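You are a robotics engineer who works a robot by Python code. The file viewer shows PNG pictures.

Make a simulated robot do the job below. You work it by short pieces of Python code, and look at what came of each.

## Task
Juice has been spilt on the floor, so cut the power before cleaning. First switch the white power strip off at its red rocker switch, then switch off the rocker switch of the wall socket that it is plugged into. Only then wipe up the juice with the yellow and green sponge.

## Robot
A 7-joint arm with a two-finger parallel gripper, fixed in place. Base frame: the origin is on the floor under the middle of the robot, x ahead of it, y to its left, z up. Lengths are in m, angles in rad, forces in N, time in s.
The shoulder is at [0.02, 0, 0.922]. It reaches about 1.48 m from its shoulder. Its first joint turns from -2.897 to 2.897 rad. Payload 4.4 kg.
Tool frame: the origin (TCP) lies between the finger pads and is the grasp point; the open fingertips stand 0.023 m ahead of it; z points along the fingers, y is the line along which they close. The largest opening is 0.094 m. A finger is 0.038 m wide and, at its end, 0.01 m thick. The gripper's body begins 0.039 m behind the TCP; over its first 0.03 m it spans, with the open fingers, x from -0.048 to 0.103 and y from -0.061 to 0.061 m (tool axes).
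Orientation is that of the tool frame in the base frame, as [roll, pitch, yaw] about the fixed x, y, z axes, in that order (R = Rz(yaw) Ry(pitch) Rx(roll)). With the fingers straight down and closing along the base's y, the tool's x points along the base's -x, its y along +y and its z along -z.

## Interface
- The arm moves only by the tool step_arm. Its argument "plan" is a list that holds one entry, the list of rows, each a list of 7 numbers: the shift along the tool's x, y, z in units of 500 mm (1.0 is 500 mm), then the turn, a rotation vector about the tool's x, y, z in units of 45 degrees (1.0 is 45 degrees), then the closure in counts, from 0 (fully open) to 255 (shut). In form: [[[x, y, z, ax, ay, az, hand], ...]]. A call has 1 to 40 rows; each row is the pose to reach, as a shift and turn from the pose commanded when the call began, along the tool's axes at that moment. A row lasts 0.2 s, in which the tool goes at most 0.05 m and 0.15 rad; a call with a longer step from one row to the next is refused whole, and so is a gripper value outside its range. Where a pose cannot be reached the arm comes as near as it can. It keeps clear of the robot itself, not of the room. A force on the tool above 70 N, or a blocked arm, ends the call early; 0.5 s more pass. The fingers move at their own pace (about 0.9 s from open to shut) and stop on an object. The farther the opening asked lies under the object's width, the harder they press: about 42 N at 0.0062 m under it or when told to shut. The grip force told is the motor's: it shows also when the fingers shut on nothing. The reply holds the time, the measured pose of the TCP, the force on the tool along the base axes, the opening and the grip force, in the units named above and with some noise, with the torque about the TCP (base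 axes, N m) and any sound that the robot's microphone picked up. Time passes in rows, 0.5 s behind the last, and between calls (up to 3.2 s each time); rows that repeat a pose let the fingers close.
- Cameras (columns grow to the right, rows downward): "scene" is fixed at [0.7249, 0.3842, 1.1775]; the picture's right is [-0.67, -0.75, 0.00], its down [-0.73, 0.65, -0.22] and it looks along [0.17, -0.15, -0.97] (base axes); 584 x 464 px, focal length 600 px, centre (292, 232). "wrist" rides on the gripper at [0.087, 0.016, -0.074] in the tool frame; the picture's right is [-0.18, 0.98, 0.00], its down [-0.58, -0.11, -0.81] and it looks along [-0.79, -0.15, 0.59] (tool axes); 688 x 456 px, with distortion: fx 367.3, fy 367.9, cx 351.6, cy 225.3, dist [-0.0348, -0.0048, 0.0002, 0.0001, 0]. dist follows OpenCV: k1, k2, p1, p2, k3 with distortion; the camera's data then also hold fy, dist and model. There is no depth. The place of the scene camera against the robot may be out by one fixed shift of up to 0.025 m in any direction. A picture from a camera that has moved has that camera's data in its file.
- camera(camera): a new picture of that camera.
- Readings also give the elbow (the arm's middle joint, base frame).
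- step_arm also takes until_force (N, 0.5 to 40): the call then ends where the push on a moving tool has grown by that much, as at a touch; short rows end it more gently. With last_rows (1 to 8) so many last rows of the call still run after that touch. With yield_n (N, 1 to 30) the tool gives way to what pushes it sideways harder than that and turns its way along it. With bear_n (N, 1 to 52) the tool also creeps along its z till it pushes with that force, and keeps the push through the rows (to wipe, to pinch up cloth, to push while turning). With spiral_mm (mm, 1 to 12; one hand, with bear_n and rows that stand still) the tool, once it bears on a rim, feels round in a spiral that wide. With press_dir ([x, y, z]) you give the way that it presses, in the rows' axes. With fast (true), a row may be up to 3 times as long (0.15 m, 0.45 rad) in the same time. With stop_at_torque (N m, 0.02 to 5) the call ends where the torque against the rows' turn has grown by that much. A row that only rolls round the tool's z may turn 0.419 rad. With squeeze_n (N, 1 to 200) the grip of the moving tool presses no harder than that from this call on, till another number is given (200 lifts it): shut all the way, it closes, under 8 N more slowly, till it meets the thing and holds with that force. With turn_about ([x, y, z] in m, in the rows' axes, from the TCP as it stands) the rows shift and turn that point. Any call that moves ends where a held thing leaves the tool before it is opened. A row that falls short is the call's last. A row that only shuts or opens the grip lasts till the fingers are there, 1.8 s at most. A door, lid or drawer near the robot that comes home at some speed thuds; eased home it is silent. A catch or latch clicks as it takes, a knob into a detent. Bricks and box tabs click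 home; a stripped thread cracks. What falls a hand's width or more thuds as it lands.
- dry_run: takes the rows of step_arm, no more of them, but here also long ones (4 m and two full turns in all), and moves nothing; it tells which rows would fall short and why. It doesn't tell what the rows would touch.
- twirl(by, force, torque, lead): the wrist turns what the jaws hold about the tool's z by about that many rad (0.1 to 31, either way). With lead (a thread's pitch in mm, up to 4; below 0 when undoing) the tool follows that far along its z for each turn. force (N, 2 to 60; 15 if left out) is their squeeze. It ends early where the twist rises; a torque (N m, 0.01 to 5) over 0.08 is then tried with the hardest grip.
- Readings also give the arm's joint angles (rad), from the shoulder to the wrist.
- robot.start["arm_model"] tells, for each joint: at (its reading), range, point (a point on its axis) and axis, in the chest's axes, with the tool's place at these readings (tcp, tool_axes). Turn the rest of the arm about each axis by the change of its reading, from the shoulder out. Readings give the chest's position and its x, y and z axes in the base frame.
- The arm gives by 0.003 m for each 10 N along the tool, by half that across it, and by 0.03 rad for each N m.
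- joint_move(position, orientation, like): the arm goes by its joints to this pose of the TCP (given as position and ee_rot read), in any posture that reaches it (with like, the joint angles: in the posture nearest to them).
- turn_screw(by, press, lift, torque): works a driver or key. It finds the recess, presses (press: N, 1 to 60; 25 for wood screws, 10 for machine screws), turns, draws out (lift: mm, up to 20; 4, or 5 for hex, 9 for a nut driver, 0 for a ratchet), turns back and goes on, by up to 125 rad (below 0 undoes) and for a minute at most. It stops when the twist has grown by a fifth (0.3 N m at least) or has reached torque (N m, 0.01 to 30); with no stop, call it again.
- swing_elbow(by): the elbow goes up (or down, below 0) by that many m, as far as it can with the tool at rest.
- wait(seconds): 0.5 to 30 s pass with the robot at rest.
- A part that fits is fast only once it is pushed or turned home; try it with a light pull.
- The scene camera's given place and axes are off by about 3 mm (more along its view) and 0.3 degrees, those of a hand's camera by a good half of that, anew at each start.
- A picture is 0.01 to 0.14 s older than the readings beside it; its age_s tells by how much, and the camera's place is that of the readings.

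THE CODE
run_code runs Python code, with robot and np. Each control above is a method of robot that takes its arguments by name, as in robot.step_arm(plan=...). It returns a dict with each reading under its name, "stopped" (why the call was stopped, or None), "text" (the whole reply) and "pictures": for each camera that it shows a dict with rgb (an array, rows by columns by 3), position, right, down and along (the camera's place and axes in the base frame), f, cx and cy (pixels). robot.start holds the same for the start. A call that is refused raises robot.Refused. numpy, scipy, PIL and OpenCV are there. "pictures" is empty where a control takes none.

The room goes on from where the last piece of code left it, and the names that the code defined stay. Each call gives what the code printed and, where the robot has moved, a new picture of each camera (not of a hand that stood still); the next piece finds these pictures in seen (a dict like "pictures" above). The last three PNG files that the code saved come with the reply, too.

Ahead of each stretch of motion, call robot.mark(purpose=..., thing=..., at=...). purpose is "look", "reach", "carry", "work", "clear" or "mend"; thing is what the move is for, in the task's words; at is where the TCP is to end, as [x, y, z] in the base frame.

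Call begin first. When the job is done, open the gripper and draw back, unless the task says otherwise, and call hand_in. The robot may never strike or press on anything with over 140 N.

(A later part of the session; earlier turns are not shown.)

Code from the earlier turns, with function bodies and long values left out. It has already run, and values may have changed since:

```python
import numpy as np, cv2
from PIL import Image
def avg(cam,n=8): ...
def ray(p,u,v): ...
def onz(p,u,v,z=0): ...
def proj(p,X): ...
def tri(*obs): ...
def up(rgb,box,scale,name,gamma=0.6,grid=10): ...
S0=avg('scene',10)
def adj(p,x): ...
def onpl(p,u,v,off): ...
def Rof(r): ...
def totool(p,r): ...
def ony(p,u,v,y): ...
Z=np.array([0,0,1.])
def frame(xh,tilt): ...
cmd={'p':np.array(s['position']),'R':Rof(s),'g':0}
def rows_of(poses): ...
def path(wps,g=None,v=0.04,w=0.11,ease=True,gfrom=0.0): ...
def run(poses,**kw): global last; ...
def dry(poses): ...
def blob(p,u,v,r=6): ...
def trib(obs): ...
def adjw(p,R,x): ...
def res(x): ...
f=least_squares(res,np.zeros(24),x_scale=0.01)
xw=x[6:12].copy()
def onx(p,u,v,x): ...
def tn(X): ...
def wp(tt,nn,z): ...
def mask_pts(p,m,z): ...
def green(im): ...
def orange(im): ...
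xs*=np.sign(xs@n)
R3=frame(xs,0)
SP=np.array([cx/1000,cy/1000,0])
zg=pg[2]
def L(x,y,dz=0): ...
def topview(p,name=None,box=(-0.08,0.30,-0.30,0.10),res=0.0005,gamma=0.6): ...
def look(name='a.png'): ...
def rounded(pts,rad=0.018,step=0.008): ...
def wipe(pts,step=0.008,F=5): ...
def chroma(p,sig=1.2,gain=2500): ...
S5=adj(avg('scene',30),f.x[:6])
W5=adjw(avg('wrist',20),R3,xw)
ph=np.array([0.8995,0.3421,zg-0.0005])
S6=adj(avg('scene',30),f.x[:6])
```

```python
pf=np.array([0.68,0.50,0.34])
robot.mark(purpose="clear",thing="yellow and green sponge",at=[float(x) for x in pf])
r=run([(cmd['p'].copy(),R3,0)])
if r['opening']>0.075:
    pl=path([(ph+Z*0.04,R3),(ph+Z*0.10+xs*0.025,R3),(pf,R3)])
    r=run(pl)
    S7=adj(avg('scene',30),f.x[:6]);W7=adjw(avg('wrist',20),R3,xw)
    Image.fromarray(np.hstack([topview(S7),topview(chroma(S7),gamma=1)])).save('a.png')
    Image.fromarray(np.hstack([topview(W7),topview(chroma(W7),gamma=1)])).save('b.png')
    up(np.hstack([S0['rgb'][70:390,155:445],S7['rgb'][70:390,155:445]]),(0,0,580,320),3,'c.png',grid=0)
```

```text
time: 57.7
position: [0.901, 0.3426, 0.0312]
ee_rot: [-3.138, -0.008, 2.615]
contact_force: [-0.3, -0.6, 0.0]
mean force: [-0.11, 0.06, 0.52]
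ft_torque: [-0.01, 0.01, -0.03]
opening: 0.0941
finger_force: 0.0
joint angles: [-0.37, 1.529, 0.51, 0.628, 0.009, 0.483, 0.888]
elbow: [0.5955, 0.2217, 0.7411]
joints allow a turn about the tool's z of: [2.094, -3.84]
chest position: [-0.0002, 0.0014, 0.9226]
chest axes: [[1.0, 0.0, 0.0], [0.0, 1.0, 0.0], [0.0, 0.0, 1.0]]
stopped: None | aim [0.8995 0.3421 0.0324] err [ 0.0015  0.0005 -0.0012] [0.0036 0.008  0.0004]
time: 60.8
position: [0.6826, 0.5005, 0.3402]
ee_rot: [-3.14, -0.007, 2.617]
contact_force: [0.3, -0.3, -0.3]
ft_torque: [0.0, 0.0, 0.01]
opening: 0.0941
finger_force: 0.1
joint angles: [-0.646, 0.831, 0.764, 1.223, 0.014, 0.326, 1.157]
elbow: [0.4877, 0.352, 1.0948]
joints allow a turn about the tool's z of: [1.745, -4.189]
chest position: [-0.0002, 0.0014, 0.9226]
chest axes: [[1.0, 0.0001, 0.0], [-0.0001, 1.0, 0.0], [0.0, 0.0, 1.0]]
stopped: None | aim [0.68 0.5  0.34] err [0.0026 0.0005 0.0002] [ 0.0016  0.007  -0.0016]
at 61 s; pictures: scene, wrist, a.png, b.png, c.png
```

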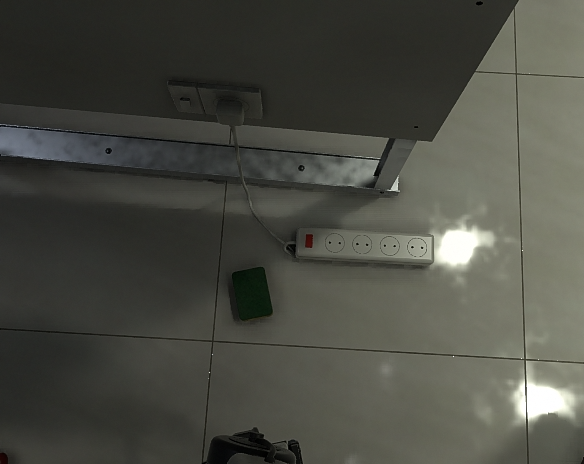

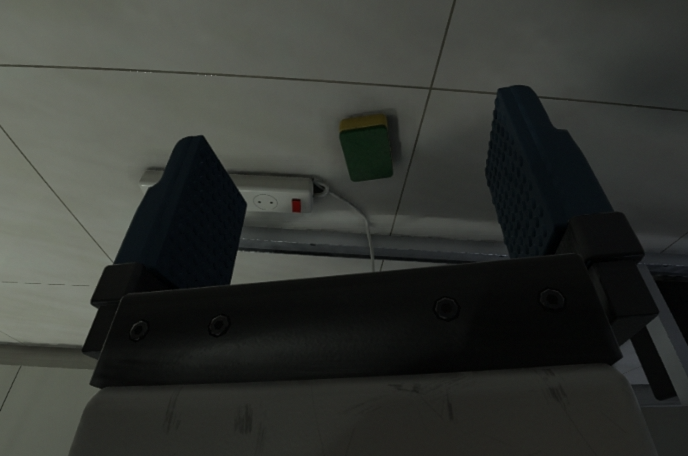

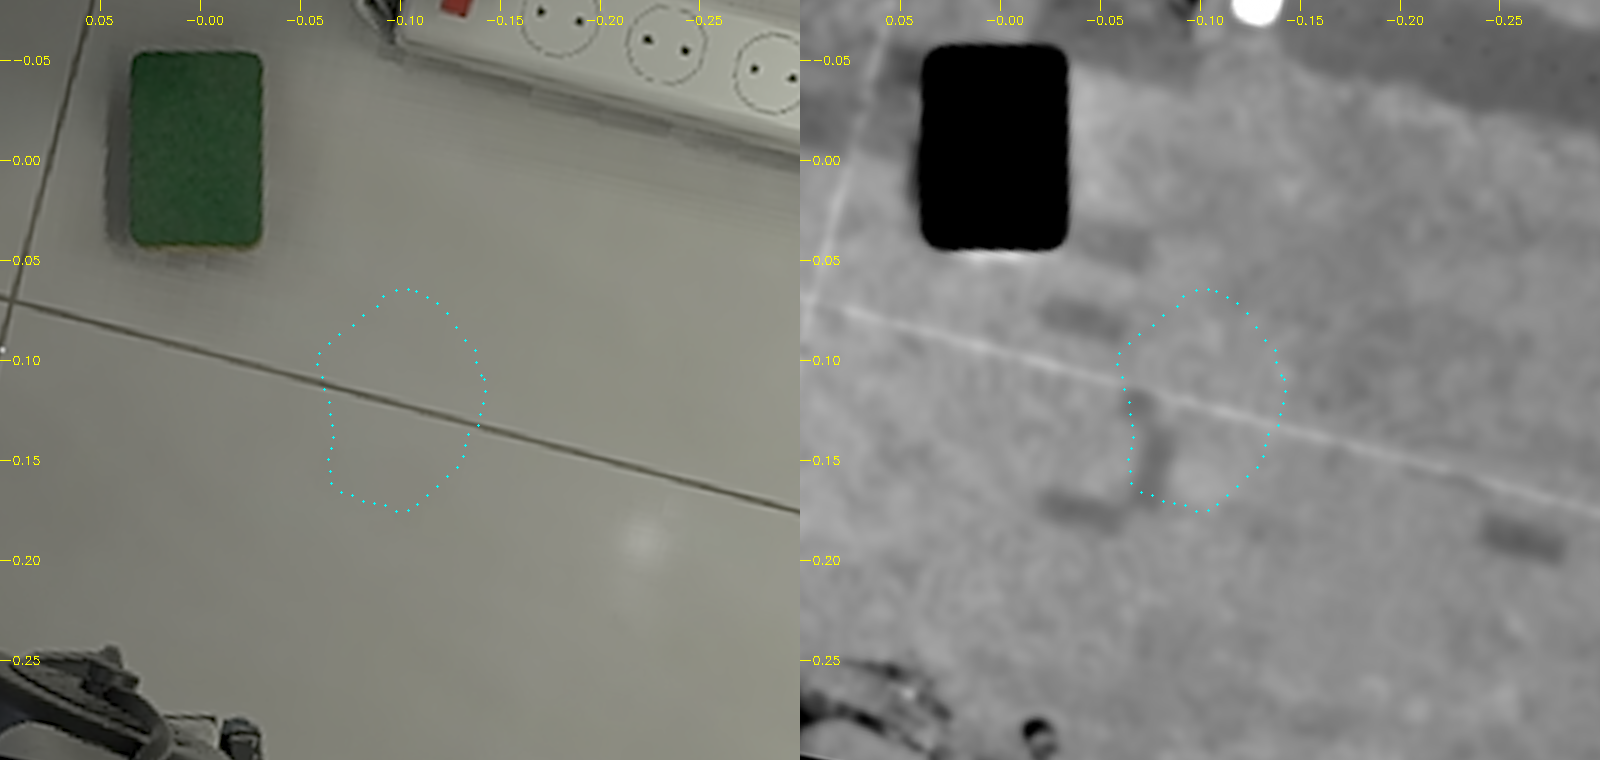

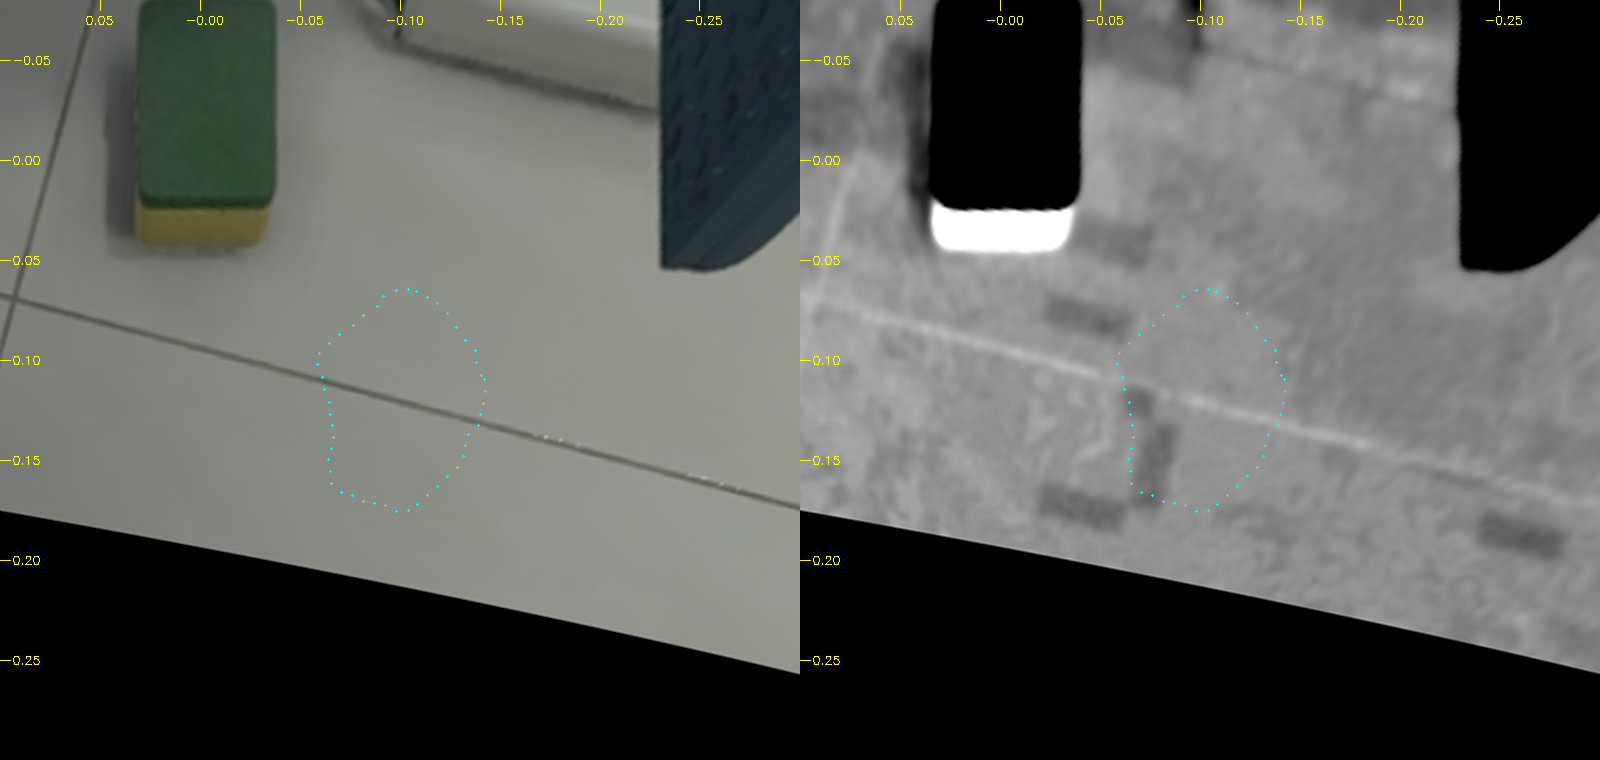

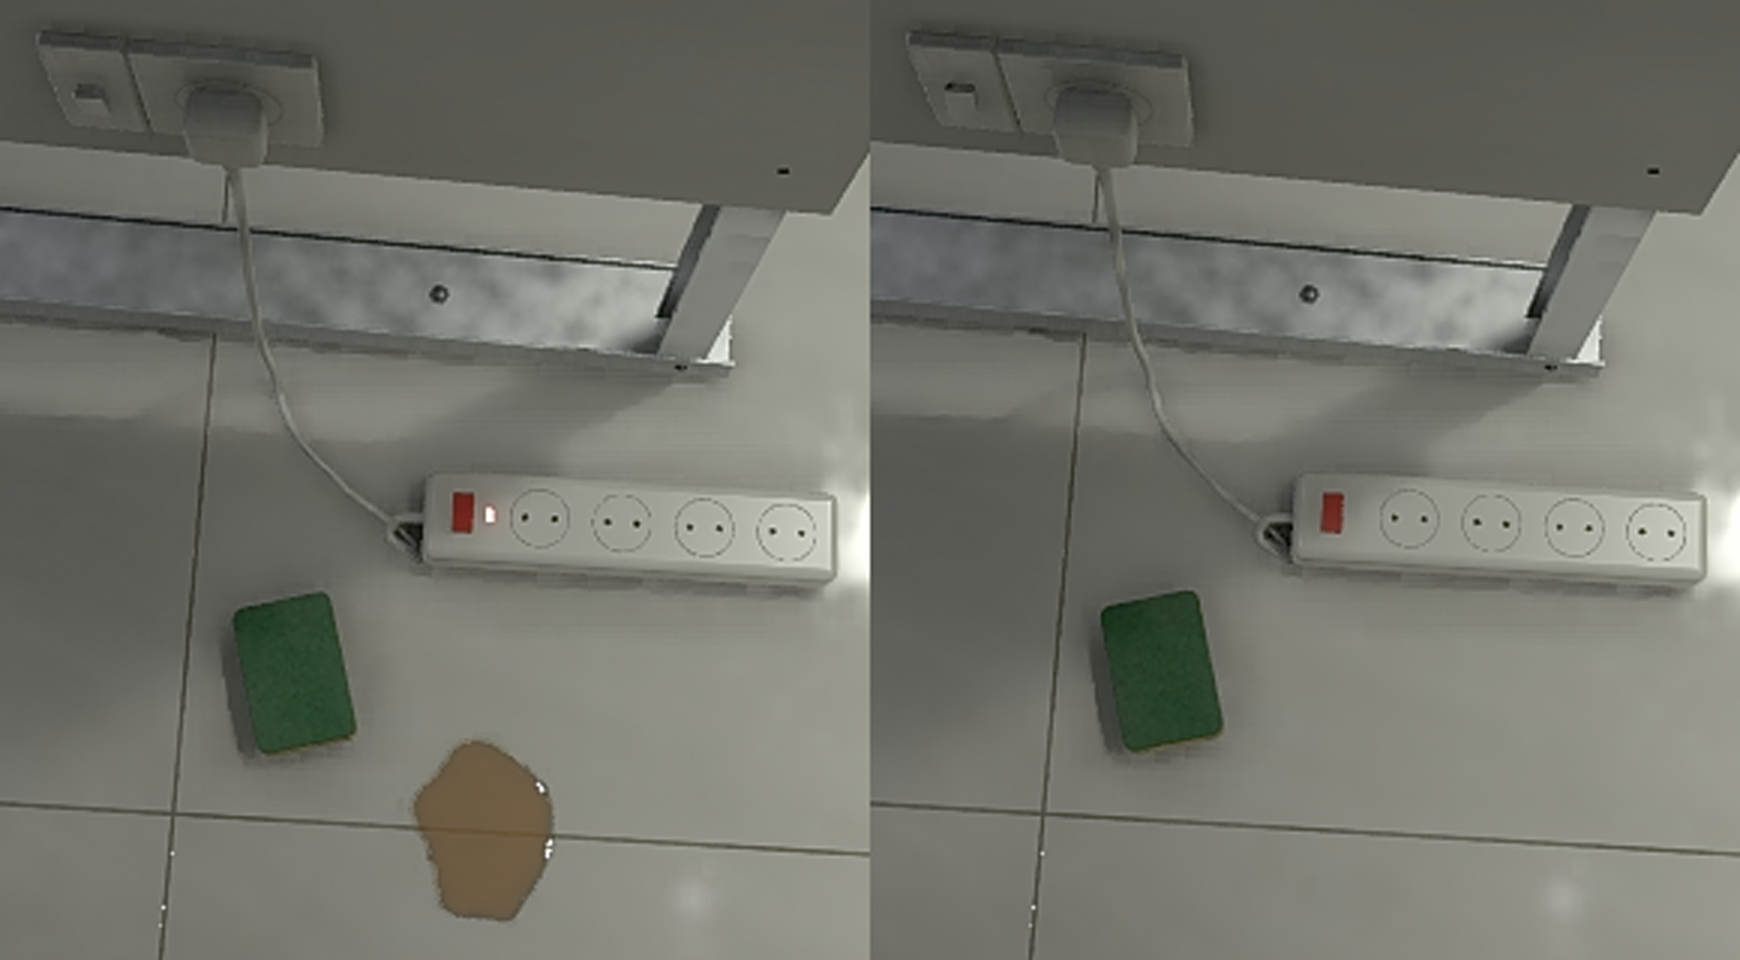

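Request:
hand_in()

```text
Handed in.
```

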